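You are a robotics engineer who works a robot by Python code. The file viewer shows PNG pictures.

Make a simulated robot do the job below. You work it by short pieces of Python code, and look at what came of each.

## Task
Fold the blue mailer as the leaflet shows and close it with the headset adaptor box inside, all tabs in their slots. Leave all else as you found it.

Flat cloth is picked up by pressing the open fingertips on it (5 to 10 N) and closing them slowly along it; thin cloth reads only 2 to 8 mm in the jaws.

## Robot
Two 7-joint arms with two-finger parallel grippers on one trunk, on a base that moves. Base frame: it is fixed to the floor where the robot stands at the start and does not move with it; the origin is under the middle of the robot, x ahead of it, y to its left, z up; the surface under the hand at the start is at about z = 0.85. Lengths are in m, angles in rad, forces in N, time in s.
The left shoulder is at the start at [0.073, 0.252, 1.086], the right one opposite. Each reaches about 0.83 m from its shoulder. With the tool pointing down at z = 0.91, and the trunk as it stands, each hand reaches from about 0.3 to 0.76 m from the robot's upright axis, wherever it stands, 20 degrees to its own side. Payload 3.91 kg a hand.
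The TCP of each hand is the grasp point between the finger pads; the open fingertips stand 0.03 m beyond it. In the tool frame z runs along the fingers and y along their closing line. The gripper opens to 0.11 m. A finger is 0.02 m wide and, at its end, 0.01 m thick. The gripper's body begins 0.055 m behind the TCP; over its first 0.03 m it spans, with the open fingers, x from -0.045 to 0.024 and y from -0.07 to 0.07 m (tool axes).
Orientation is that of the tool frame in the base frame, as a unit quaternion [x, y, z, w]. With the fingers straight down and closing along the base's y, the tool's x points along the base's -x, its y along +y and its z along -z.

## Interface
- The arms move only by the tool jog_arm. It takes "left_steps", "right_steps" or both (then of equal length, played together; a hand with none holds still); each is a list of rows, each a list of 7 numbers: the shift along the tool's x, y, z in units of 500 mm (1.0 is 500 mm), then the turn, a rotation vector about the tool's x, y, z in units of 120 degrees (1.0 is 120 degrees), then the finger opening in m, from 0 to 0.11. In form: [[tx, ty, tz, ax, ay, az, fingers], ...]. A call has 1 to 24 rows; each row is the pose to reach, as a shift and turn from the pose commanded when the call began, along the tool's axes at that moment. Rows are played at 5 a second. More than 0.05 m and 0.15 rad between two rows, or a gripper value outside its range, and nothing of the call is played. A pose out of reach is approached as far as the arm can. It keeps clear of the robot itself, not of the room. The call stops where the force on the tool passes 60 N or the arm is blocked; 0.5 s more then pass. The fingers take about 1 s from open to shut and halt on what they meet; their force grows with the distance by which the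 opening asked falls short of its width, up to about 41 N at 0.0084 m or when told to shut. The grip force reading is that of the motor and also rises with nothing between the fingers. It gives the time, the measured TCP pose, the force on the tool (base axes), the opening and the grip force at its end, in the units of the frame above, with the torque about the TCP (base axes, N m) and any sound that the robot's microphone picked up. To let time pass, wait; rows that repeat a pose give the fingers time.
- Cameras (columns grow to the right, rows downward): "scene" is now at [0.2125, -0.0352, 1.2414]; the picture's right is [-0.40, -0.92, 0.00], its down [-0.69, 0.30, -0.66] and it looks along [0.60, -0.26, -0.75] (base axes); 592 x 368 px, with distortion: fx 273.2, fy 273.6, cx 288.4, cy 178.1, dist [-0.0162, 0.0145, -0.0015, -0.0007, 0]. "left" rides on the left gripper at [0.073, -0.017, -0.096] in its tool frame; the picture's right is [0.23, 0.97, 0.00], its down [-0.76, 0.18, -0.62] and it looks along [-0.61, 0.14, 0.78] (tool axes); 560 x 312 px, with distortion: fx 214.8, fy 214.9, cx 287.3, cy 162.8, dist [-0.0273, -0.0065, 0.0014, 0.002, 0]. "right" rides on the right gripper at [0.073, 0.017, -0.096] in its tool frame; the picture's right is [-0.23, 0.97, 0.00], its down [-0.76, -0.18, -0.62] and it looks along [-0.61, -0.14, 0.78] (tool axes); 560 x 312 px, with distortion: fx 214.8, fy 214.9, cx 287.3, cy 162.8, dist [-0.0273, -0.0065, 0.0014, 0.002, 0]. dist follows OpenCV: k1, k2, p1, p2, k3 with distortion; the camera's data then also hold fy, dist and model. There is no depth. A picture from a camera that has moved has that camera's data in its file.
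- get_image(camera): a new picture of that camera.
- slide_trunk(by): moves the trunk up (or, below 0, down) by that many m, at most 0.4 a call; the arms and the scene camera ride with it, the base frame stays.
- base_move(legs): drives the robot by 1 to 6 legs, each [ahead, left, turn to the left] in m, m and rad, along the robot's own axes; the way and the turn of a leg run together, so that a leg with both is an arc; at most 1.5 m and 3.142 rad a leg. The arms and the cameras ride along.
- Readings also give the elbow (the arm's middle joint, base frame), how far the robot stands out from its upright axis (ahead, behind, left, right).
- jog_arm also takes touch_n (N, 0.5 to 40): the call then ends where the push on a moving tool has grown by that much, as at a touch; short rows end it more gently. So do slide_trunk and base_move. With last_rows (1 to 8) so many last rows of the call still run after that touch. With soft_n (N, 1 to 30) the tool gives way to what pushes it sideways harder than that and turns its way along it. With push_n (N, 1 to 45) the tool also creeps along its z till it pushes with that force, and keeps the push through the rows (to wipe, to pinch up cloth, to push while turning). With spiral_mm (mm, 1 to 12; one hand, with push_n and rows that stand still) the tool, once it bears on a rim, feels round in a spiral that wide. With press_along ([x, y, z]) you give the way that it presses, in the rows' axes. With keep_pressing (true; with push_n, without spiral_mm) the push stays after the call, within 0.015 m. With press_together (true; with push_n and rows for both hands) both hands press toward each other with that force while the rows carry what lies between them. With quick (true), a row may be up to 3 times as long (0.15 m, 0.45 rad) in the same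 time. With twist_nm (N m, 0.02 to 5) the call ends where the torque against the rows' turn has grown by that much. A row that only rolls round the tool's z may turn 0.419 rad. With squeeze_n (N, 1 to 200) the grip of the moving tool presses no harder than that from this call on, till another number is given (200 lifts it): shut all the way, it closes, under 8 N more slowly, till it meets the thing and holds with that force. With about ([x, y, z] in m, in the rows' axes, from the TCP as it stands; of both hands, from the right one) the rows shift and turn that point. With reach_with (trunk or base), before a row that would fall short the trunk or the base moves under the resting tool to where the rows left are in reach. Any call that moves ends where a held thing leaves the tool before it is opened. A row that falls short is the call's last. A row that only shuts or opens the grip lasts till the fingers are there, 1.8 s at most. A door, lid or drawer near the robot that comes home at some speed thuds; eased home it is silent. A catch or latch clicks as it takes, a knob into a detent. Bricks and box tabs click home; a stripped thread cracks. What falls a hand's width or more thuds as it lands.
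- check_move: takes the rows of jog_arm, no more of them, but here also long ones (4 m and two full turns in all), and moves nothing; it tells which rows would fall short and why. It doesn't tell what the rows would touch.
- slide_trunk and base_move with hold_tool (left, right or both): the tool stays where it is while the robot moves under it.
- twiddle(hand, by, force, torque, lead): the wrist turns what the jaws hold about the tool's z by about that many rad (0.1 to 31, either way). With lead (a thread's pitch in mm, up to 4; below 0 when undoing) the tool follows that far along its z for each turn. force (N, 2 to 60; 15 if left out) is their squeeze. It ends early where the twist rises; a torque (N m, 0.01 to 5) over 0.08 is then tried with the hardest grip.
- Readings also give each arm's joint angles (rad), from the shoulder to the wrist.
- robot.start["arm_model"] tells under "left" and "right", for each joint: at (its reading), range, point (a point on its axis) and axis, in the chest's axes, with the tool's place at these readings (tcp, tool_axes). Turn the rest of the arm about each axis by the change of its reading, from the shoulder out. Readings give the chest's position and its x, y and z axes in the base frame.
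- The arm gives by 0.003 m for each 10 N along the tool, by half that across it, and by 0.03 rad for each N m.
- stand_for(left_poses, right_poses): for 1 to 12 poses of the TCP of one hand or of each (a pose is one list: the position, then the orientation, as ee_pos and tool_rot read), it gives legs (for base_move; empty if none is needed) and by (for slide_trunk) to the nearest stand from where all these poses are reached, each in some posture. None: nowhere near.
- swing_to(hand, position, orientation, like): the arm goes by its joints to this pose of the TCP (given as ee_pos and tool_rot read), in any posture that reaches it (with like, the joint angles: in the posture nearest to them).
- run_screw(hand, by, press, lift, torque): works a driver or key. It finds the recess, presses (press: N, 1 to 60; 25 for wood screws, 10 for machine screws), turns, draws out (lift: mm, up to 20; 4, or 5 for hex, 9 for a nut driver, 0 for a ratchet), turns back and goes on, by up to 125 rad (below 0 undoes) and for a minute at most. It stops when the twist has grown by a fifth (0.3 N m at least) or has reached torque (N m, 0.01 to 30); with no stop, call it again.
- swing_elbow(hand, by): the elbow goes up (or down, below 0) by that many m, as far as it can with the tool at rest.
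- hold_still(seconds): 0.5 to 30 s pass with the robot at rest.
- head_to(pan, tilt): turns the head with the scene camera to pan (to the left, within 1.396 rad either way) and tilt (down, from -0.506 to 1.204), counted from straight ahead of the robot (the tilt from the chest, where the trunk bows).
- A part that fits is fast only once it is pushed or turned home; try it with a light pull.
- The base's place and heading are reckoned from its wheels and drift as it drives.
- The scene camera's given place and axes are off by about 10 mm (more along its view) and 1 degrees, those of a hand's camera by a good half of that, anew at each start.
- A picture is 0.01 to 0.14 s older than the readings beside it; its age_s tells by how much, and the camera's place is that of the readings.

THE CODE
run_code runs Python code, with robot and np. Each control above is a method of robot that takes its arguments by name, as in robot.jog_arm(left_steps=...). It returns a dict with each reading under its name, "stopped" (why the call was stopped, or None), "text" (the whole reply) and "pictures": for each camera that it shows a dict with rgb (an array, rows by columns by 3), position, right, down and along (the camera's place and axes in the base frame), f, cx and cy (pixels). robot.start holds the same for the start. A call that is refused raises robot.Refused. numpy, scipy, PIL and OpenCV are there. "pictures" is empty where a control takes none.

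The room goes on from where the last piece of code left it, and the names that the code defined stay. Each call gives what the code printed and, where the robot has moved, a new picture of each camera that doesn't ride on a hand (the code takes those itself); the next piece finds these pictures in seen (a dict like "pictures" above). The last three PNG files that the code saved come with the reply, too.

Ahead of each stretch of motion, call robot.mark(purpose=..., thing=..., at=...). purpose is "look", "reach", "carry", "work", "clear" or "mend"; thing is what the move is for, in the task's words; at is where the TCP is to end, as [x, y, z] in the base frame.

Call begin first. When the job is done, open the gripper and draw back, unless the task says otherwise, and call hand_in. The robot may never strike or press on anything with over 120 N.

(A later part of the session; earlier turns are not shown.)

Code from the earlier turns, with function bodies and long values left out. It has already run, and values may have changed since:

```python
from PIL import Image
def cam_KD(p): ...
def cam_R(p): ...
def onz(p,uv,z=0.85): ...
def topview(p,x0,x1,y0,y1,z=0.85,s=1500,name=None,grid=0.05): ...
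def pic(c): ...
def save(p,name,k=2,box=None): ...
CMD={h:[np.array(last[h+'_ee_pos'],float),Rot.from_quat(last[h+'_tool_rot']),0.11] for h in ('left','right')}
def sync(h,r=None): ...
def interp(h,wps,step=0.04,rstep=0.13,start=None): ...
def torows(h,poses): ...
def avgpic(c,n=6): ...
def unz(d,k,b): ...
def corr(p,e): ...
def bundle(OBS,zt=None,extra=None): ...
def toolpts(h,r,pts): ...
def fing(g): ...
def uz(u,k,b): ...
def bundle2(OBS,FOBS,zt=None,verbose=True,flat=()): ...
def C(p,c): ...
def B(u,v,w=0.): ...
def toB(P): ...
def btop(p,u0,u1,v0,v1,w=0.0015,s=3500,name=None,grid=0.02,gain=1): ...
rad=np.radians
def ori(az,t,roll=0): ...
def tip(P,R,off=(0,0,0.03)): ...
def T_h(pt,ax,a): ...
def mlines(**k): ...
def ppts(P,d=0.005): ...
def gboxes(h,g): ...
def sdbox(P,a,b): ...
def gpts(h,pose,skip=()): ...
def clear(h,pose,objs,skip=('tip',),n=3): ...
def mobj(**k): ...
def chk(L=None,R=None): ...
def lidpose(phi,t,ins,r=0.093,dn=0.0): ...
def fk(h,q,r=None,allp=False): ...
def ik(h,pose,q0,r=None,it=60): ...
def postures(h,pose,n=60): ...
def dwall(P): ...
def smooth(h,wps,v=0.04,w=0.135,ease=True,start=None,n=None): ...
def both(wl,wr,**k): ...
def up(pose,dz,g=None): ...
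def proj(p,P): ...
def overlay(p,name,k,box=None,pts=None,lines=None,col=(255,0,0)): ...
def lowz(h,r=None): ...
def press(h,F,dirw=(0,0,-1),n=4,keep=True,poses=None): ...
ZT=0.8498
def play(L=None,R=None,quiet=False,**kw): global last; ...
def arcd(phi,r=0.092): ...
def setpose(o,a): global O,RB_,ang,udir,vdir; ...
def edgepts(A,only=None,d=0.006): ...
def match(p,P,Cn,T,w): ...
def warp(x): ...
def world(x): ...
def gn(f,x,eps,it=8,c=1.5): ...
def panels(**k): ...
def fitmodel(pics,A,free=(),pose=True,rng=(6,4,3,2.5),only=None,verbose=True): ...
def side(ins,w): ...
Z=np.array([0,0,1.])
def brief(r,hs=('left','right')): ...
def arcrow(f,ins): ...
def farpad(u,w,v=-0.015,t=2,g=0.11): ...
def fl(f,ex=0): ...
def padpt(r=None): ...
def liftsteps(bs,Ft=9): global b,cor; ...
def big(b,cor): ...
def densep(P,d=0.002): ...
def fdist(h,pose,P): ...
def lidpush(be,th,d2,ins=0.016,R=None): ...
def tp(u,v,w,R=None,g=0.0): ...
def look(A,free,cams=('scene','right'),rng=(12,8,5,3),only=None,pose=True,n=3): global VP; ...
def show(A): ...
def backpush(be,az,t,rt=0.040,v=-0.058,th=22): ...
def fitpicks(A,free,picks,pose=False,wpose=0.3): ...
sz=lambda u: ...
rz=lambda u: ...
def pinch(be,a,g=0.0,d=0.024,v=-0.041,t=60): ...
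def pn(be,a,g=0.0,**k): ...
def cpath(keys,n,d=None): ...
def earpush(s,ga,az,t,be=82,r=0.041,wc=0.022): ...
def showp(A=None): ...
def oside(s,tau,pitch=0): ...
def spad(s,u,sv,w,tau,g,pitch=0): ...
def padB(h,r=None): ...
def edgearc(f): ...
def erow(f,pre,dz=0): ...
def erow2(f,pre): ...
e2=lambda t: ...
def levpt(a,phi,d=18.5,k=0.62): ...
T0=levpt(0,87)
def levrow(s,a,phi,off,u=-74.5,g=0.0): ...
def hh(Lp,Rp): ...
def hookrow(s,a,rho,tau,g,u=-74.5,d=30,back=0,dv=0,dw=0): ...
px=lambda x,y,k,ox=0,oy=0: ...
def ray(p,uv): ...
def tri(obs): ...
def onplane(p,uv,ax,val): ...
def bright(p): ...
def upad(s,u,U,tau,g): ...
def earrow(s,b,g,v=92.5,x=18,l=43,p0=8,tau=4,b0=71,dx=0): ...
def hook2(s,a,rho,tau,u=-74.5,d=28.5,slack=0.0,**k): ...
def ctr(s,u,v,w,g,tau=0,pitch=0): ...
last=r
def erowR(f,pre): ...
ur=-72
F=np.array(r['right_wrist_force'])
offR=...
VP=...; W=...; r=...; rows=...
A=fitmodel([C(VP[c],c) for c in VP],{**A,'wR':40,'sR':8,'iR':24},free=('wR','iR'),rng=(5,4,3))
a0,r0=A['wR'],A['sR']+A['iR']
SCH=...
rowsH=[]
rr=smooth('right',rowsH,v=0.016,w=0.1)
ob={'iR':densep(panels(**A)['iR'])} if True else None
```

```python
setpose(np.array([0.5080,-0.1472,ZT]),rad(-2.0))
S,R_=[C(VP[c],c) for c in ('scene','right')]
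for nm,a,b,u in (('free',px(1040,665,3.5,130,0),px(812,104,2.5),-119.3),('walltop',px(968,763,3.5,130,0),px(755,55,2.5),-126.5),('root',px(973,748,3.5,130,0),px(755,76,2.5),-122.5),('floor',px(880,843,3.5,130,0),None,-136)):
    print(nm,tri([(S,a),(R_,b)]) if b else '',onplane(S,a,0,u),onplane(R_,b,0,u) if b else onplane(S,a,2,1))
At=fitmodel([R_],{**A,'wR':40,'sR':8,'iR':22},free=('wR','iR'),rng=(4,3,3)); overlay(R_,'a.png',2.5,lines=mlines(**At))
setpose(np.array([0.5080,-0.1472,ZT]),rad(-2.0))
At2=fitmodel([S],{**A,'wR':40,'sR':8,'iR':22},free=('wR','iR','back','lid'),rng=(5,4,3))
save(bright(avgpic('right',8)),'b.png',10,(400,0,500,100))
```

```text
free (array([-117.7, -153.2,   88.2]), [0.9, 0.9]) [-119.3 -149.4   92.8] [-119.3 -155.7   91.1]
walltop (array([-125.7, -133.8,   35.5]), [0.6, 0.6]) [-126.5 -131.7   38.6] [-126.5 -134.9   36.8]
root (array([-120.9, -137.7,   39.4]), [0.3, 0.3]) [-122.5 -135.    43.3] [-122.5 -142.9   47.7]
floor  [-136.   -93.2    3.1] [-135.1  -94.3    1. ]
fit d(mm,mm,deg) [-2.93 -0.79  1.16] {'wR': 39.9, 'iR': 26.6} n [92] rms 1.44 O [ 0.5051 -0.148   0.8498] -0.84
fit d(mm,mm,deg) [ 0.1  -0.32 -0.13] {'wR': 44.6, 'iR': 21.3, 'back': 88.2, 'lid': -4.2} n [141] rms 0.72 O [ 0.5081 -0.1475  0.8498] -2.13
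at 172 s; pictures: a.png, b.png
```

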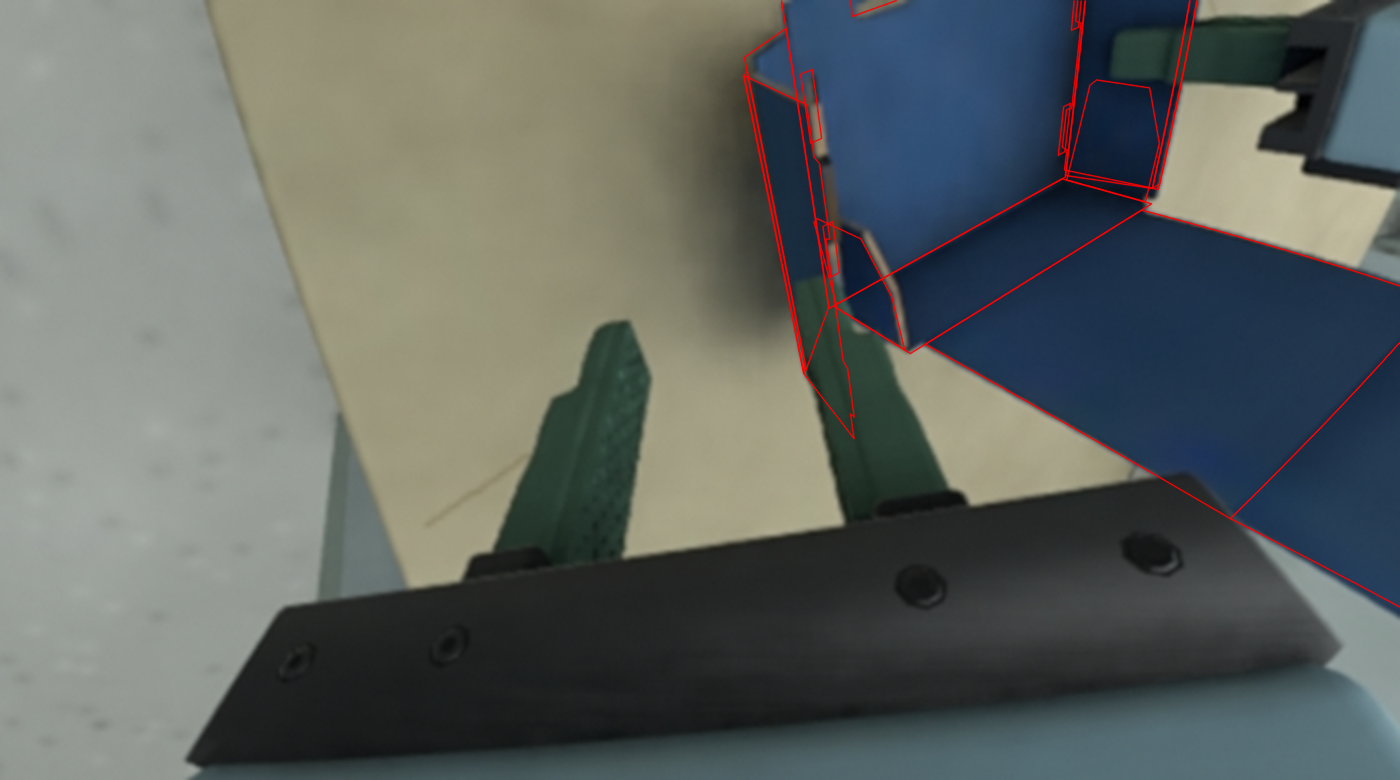

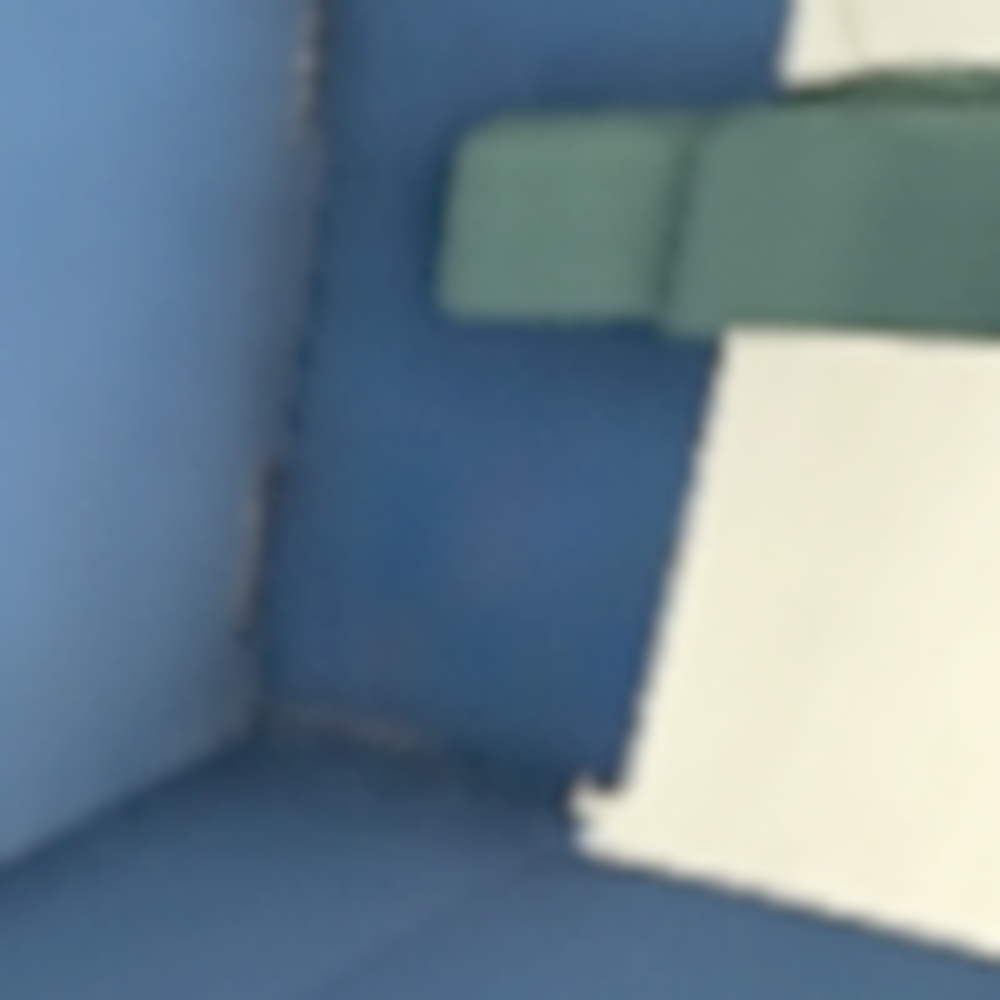

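```python
A=At2; A.update(wR=42,sR=8,iR=23)
SCH=[(42,31,30,42,10),(47,33,30,42,0),(57,41,30,42,0),(68,51,30,42,0),(78,66,29,42,0),(84,85,26,41,0),(86.5,105,21,38.5,0)]
rowsH=[hookrow(-1,a,rho,tau,gg,back=bk,u=ur,dv=1.0)[0] for a,rho,tau,gg,bk in SCH]
rr=smooth('right',rowsH,v=0.016,w=0.1)
robot.mark(purpose='work',thing='blue mailer: right inner wall',at=rr[-1][0].tolist())
r=play(R=rr); brief(r,('left',)); print(padB('right'))
A2={**A,'wR':87,'sR':50,'iR':55}
VP={c:avgpic(c,3) for c in ('scene','right')}; show(A2); save(bright(VP['right']),'c.png',3)
```

```text
right tipB [-72.  -78.9  51.8] F [0.5, -0.8, 2.9] mean None T [0.07, 0.01, -0.01] open 0.039 gf 0.8 err [-0.1  2.4  5. ] 0.3
{'time_s': 174.6}
left tipB [-74.9  89.1  29.3] F [0.0, 3.3, 12.6] mean None T [0.11, 0.19, -0.06] open 0.008 gf 23.6 err [-0.5  0.6  6.8] 0.6
{'time_s': 174.6}
[-71.96452593 -97.1550043   44.82162396]
at 175 s; pictures: scene, a.png, b.png, c.png
```

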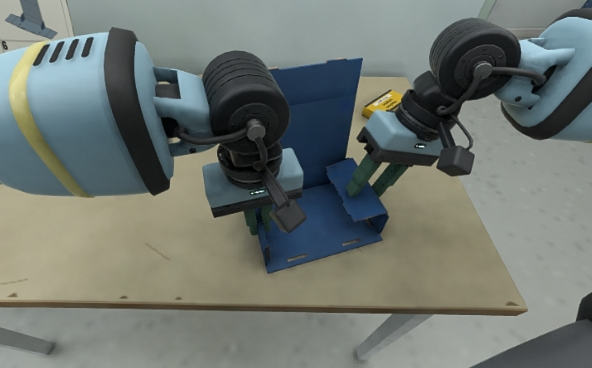

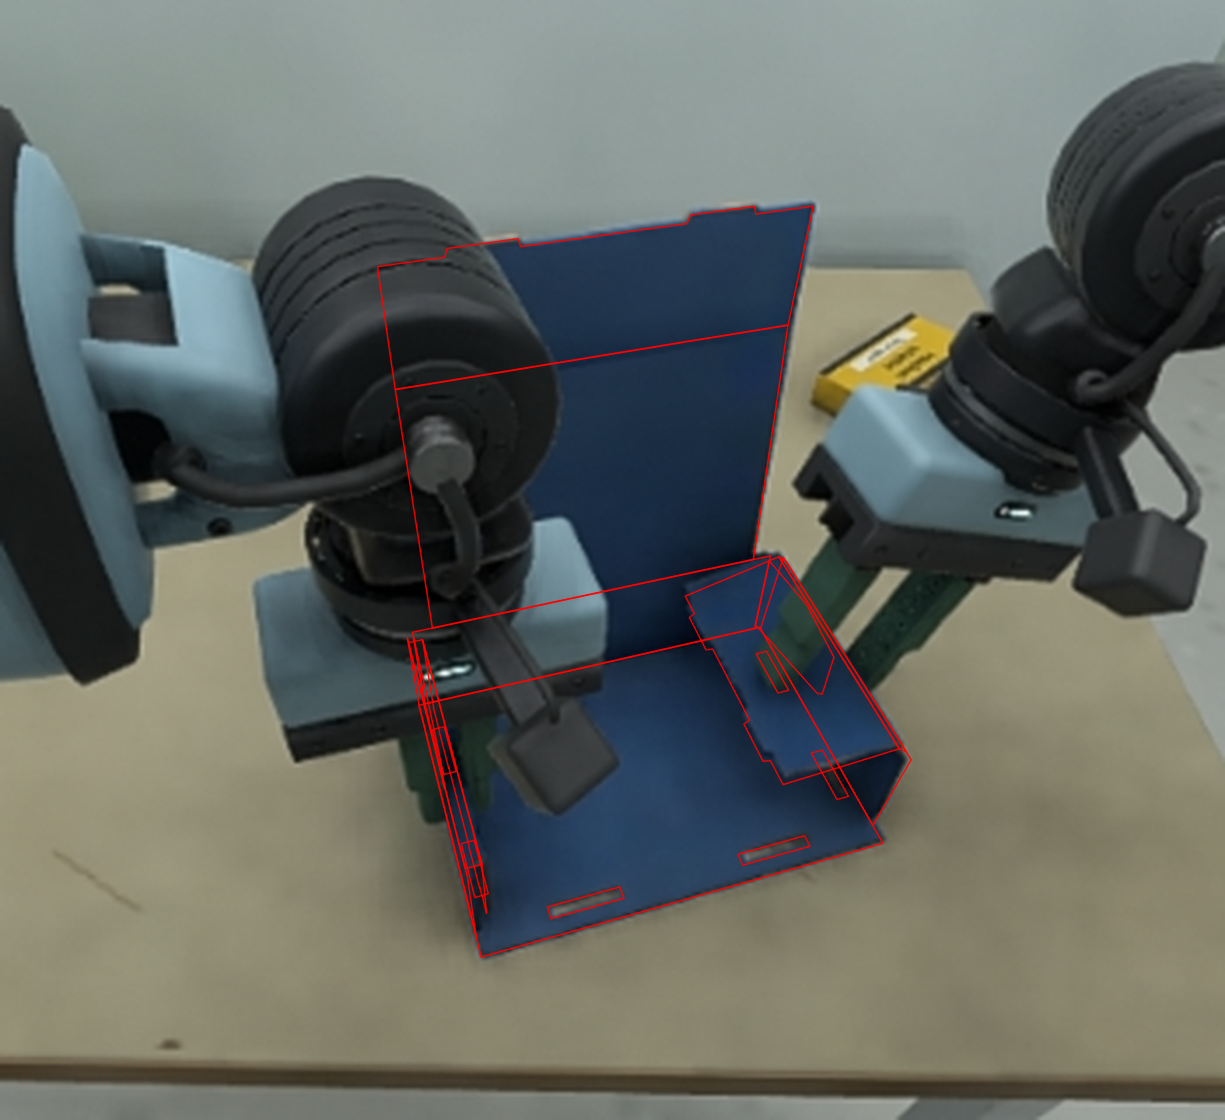

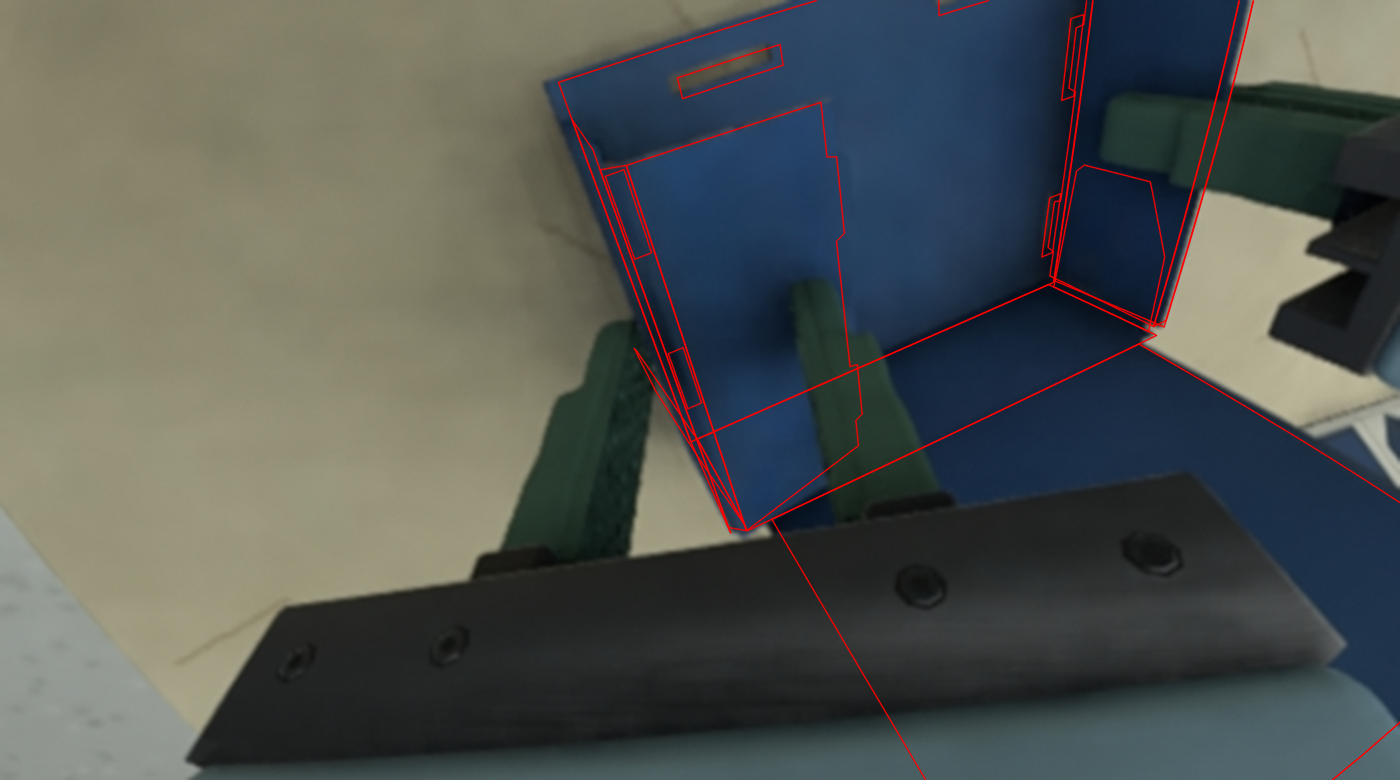

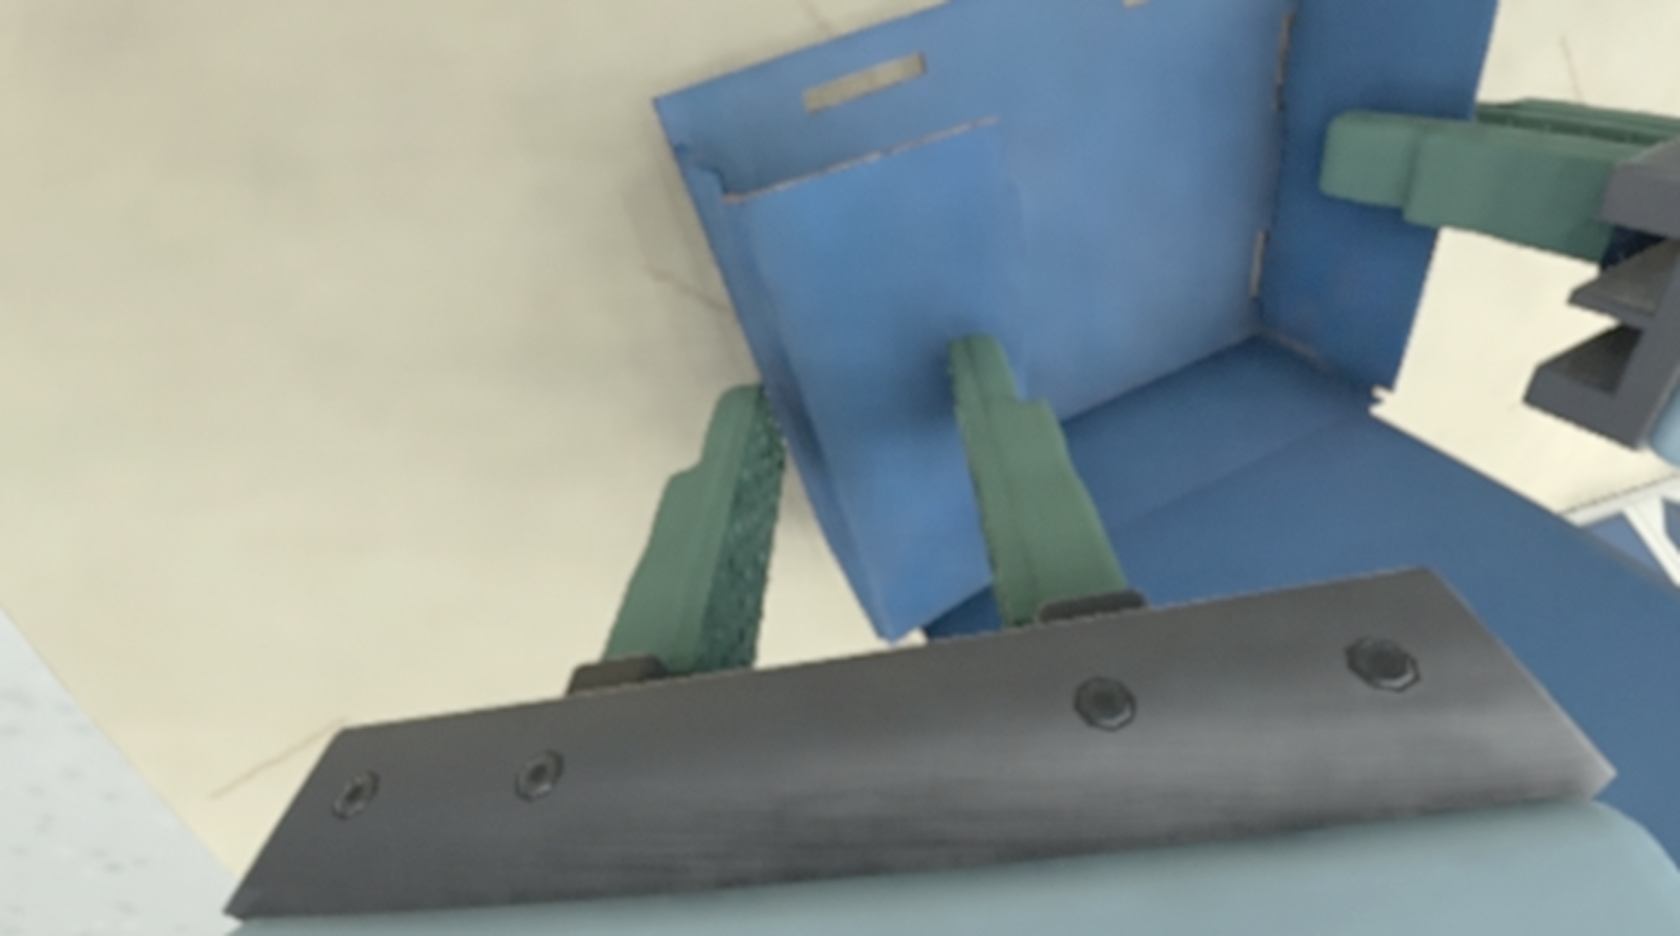

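```python
CMD['right'][0]=np.array(last['right_ee_pos'])-Z*0.0012
SCH2=[(87,109,19),(87,121,16),(87.5,131,12),(88,141,8),(88.5,150,5),(89,158,2.5),(89.5,165,1)]
rows=[]
for a,rho,tau in SCH2:
    p,i=hook2(-1,a,rho,tau,slack=0.7,u=ur,d=30.5); rows.append(p); print(a,rho,i,round(p[2]*1000,1))
r=play(R=rows,touch_n=16); brief(r,('left',)); print(padB('right'))
if not r['stopped'] and r['right_opening']<0.021:
    rows=[ctr(-1,ur,88.3,26,13),ctr(-1,ur,89.6,26,9)]+[ctr(-1,ur,90.2,26,3)]*8
    r=play(R=rows); brief(r,('left',)); print(padB('right')); print([l for l in r['text'].split('\n') if 'ound' in l or 'lick' in l])
VP={c:avgpic(c,4) for c in ('scene','left','right')}
save(bright(VP['scene']),'a.png',6,(210,130,420,295)); save(bright(VP['left']),'b.png',2.5); save(bright(VP['right']),'c.png',2.5)
```

```text
87 109 [61.6 51.  97.2 38.8  0.7] 37.7
87 121 [63.4 44.5 97.  34.9  0.7] 34.9
87.5 131 [65.6 39.2 96.6 32.6  0.7] 31.7
88 141 [68.6 34.5 96.2 30.6  0.7] 28.0
88.5 150 [71.9 30.8 95.9 28.7  0.7] 24.1
89 158 [75.2 28.2 95.6 27.3  0.7] 20.4
89.5 165 [78.4 26.3 95.4 26.   0.7] 17.0
right tipB [-71.9 -85.2  30. ] F [1.9, 3.0, 9.5] mean None T [0.09, -0.02, 0.01] open 0.0189 gf 9.5 err [-0.2  1.6  3.9] 0.5
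{'time_s': 176.5}
left tipB [-74.9  89.1  29.3] F [1.3, 1.8, 12.9] mean None T [0.16, 0.23, -0.08] open 0.008 gf 23.4 err [-0.5  0.6  6.8] 0.6
{'time_s': 176.5}
[-71.90146684 -94.66482692  29.81674902]
right tipB [-70.3 -91.2  27.8] F [-0.1, -0.5, 6.1] mean [-0.28, 1.2, 7.32] T [0.03, 0.07, 0.07] open 0.0088 gf 21.5 err [ 1.6 -1.1  1.8] 0.3
{'time_s': 178.7}
left tipB [-74.9  88.9  29.3] F [0.8, 1.6, 12.0] mean [1.06, 1.78, 12.25] T [0.14, 0.07, -0.06] open 0.008 gf 23.0 err [-0.5  0.4  6.8] 0.6
{'time_s': 178.7}
[-70.2751951  -95.59675957  27.79118148]
[]
at 179 s; pictures: scene, a.png, b.png, c.png
```

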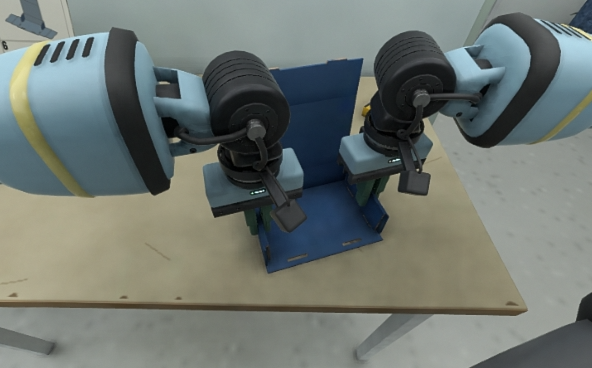

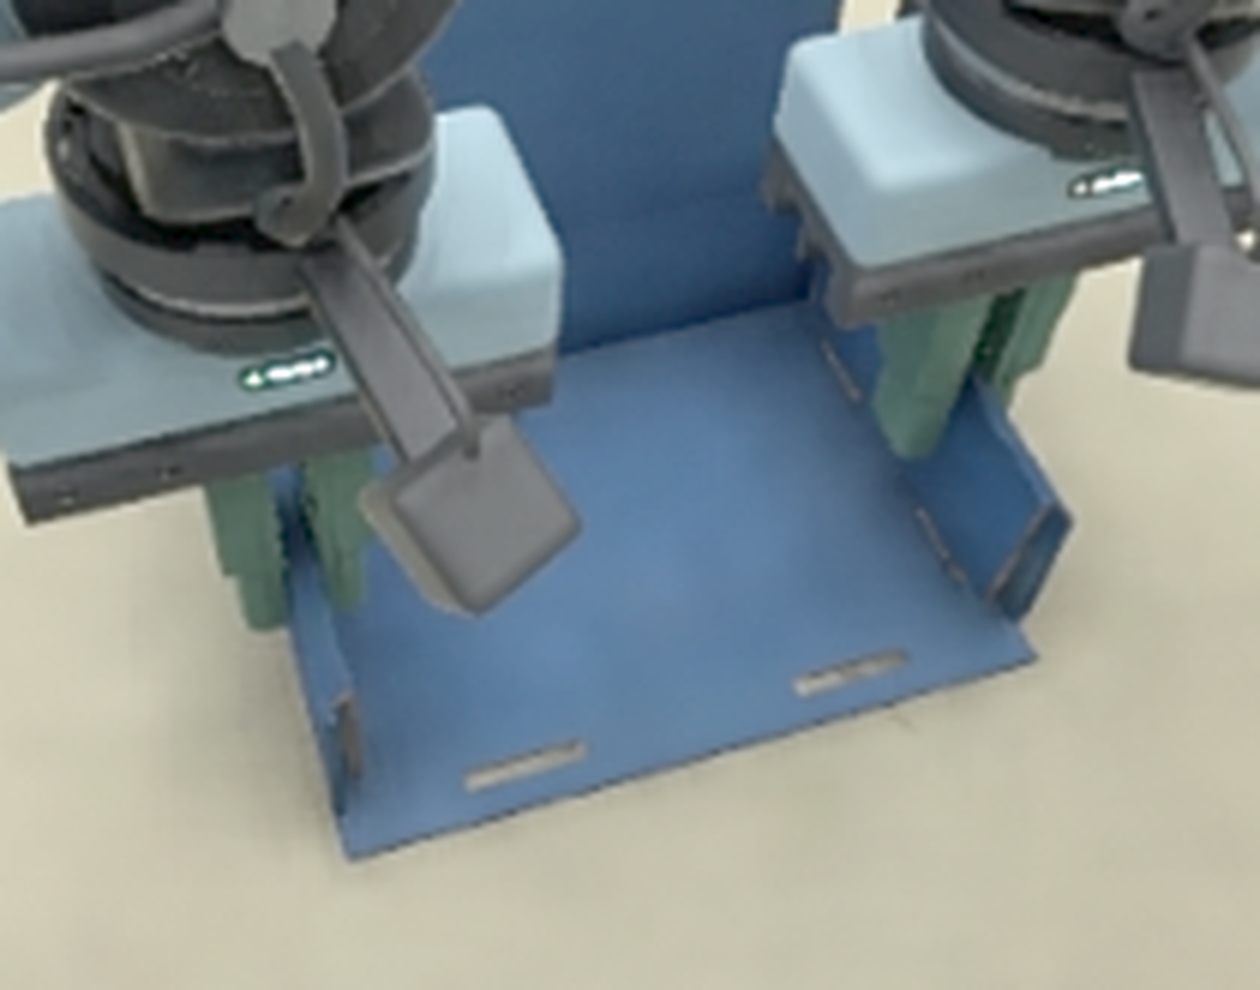

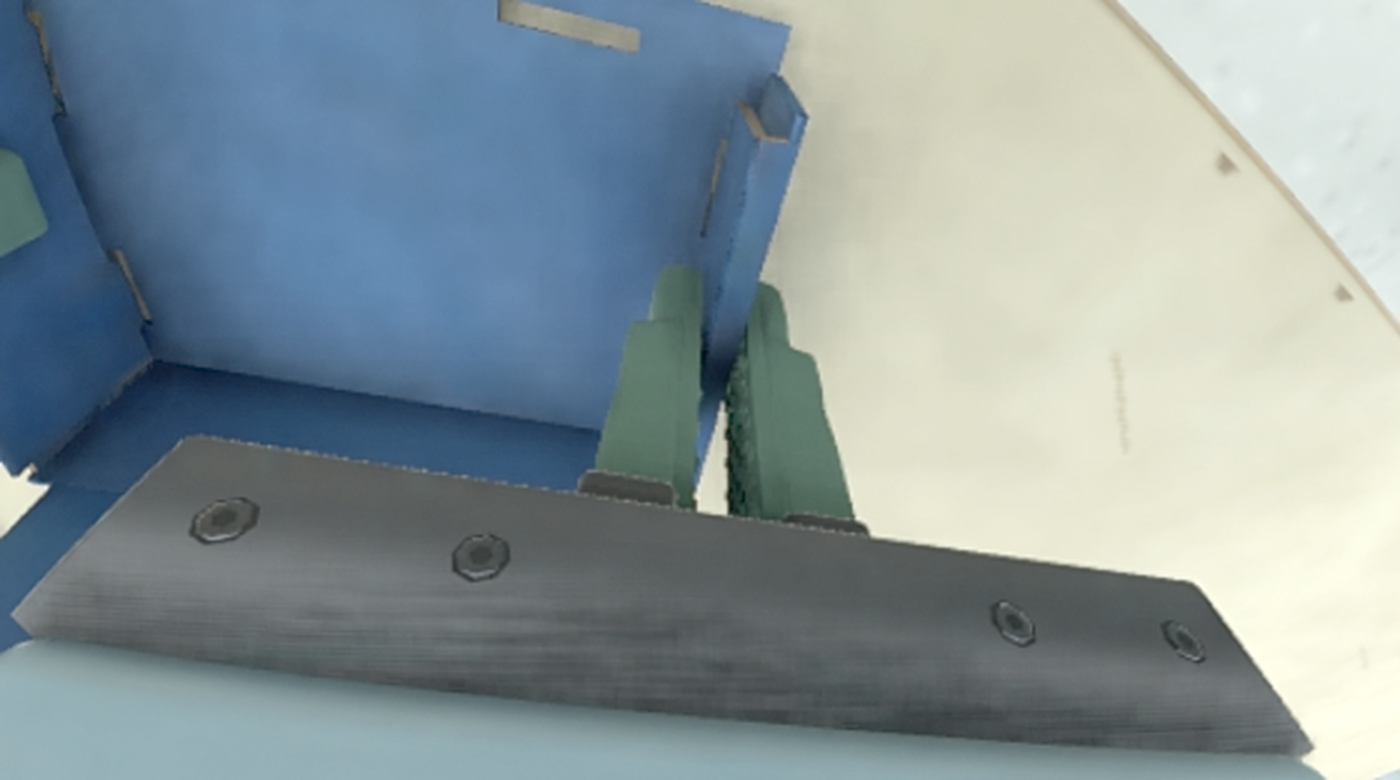

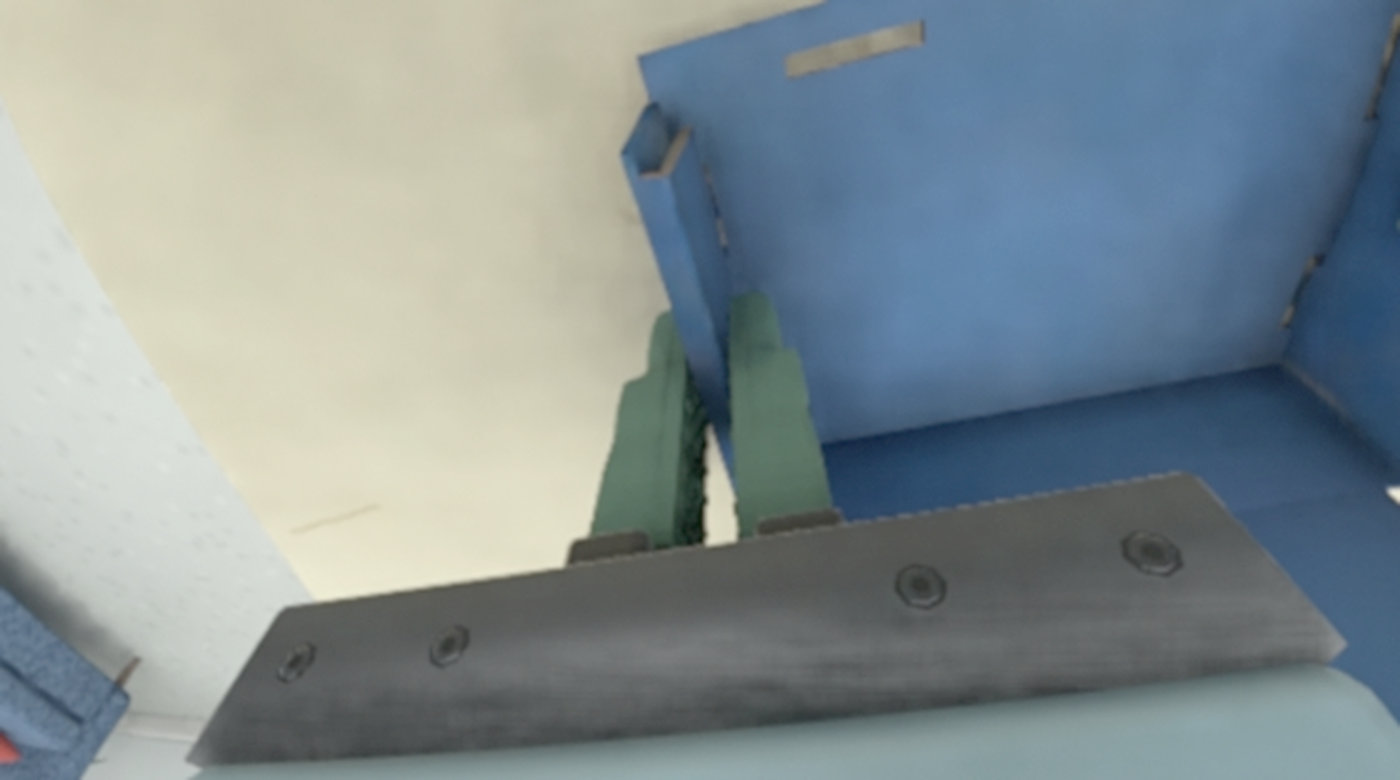

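```python
VP={c:avgpic(c,8) for c in ('scene','left','right')}
save(bright(VP['left']),'a.png',8,(0,0,100,200)); save(bright(VP['right']),'b.png',8,(470,0,560,200)); 
a=Image.fromarray(bright(VP['left'])).crop((275,10,335,100)).resize((720,1080),Image.LANCZOS); b=Image.fromarray(bright(VP['right'])).crop((240,20,300,110)).resize((720,1080),Image.LANCZOS)
im=Image.new('RGB',(1440,1080)); im.paste(a,(0,0)); im.paste(b,(720,0)); im.save('c.png')
print(last['text'])
```

```text
time_s: 178.7
left_ee_pos: [0.4366, -0.0561, 0.9091]
left_tool_rot: [0.016, 1.0, 0.004, 0.0]
left_wrist_force: [0.8, 1.6, 12.0]
left_mean force: [1.06, 1.78, 12.25]
left_ft_torque: [0.14, 0.07, -0.06]
left_opening: 0.008
left_finger_force: 23.0
left_joint angles: [2.208, 0.079, -1.642, 1.651, -1.475, 1.508, -1.606]
left_elbow: [0.4053, 0.2521, 1.1201]
right_ee_pos: [0.4344, -0.2361, 0.9076]
right_tool_rot: [0.016, 1.0, 0.001, 0.001]
right_wrist_force: [-0.1, -0.5, 6.1]
right_mean force: [-0.28, 1.2, 7.32]
right_ft_torque: [0.03, 0.07, 0.07]
right_opening: 0.0088
right_finger_force: 21.5
right_joint angles: [2.073, 0.963, -1.497, 2.14, -1.564, 1.618, -1.932]
right_elbow: [0.2848, -0.51, 1.0839]
right joints allow a turn about the tool's z of: [4.887, -1.047]
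trunk travel left (down, up): [-0.352, 0.162]
robot x, y, heading: [-0.0011, 0.0026, -0.0]
stands out: [0.49, 0.307, 0.318, 0.573]
chest position: [0.0554, 0.0002, 1.0972]
chest axes: [[0.8599, -0.0002, -0.5104], [0.0, 1.0, -0.0004], [0.5104, 0.0004, 0.8599]]
head pan, tilt: [-0.332, 0.88]
at 179 s; pictures: a.png, b.png, c.png
```

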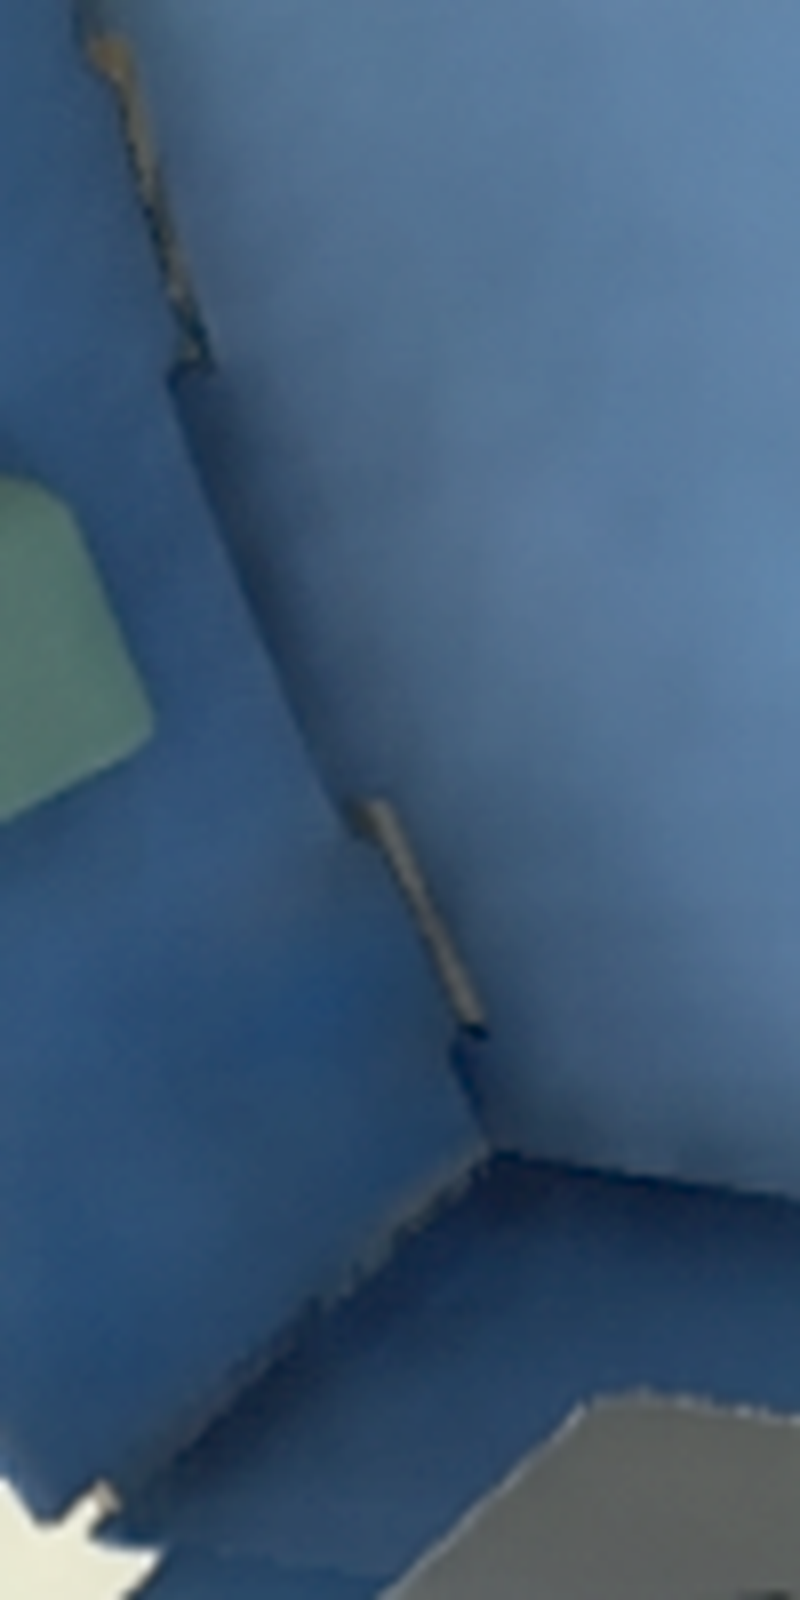

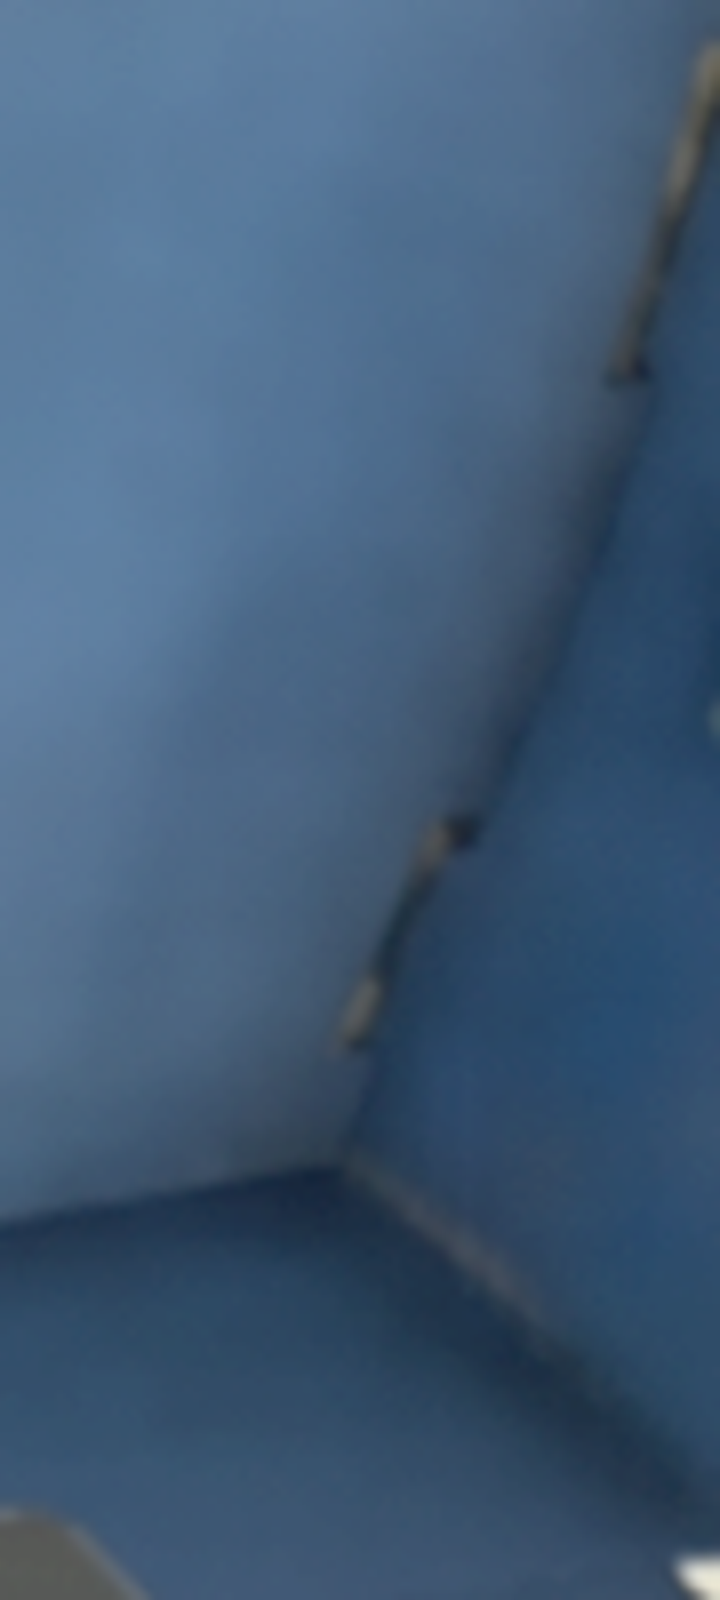

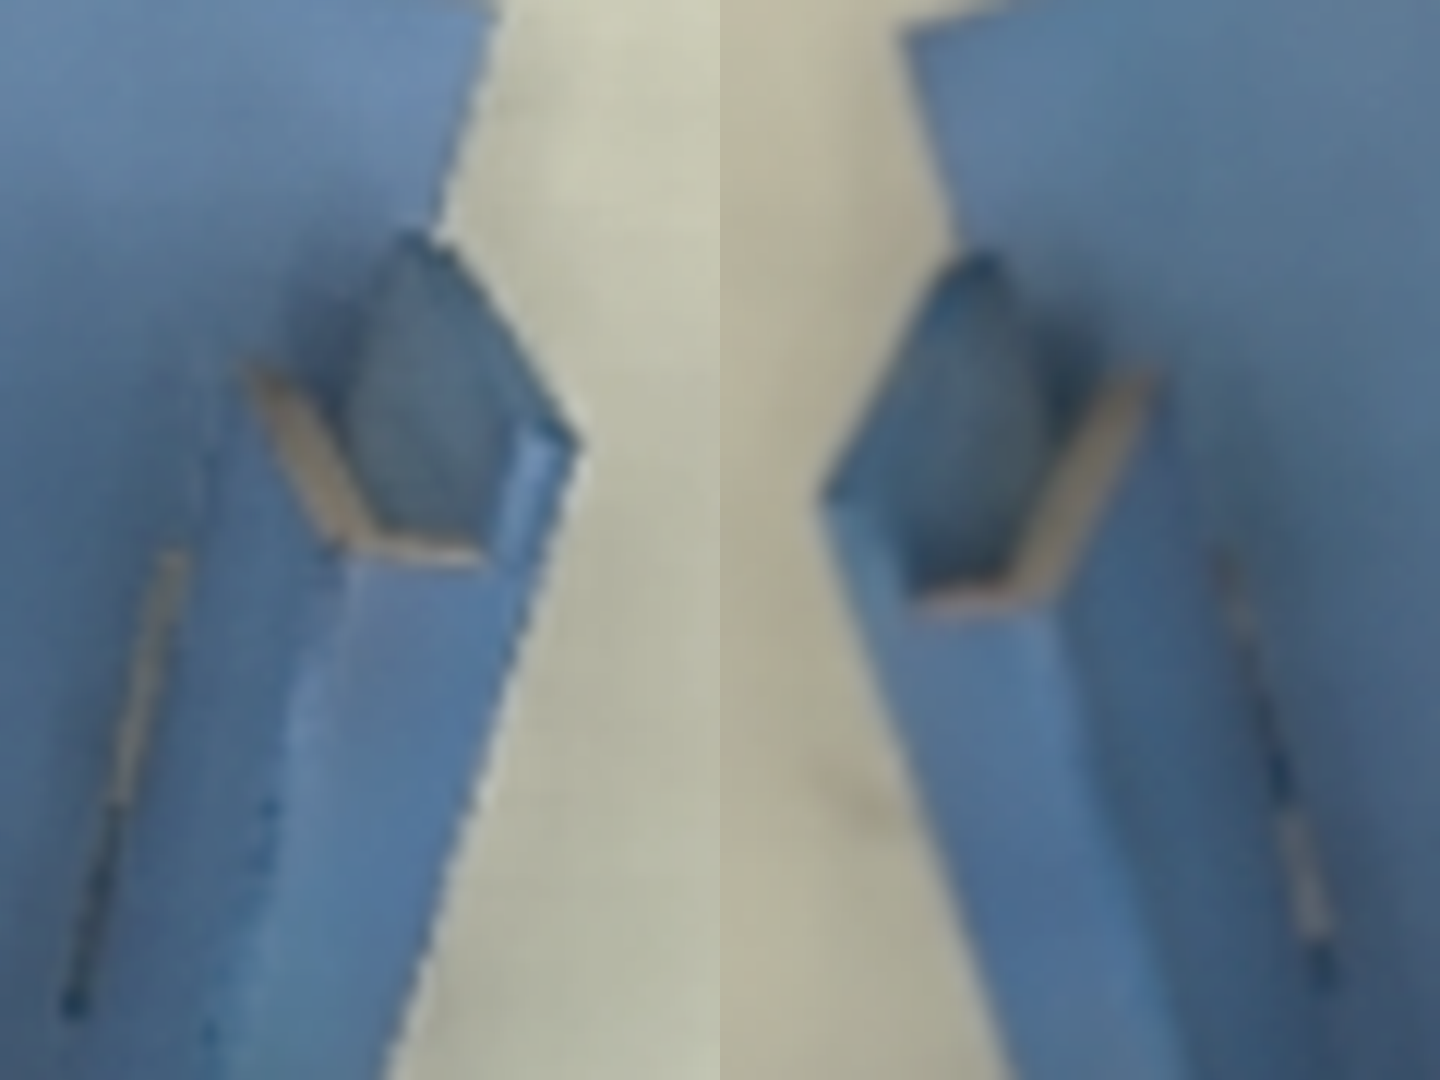

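```python
c=CMD['right']
rows=[(c[0]-Z*d/1000,c[1],0.003) for d in (2,5,8,11,14,16,18,18,18)]
robot.mark(purpose='work',thing='blue mailer: right inner wall tabs',at=(np.array(last['right_ee_pos'])-Z*0.006).tolist())
r=play(R=rows,squeeze_n=16); brief(r,('left',)); print([l for l in r['text'].split('\n') if 'ound' in l or 'lick' in l or 'hear' in l])
def tabs():
    global VP
    VP={c:avgpic(c,6) for c in ('scene','left','right')}
    a=Image.fromarray(bright(VP['left'])).crop((0,0,90,200)).resize((540,1200),Image.LANCZOS); b=Image.fromarray(bright(VP['right'])).crop((470,0,560,200)).resize((540,1200),Image.LANCZOS)
    im=Image.new('RGB',(1080,1200)); im.paste(a,(0,0)); im.paste(b,(540,0)); im.save('a.png')
    a=Image.fromarray(bright(VP['left'])).crop((275,10,335,100)).resize((600,900),Image.LANCZOS); b=Image.fromarray(bright(VP['right'])).crop((240,20,300,110)).resize((600,900),Image.LANCZOS)
    im=Image.new('RGB',(1200,900)); im.paste(a,(0,0)); im.paste(b,(600,0)); im.save('b.png')
tabs()
```

```text
right tipB [-70.6 -91.3  15.5] F [-2.4, -2.7, 21.3] mean [-2.07, -3.27, 21.59] T [-0.03, 0.01, 0.03] open 0.0089 gf 16.3 err [ 0.9 -1.   7.5] 0.9
{'time_s': 181.0}
left tipB [-75.   88.9  29.3] F [0.7, 1.3, 10.9] mean [2.2, 1.3, 11.72] T [0.12, -0.36, 0.09] open 0.008 gf 23.4 err [-0.6  0.4  6.8] 0.6
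{'time_s': 181.0}
[]
at 181 s; pictures: scene, a.png, b.png
```

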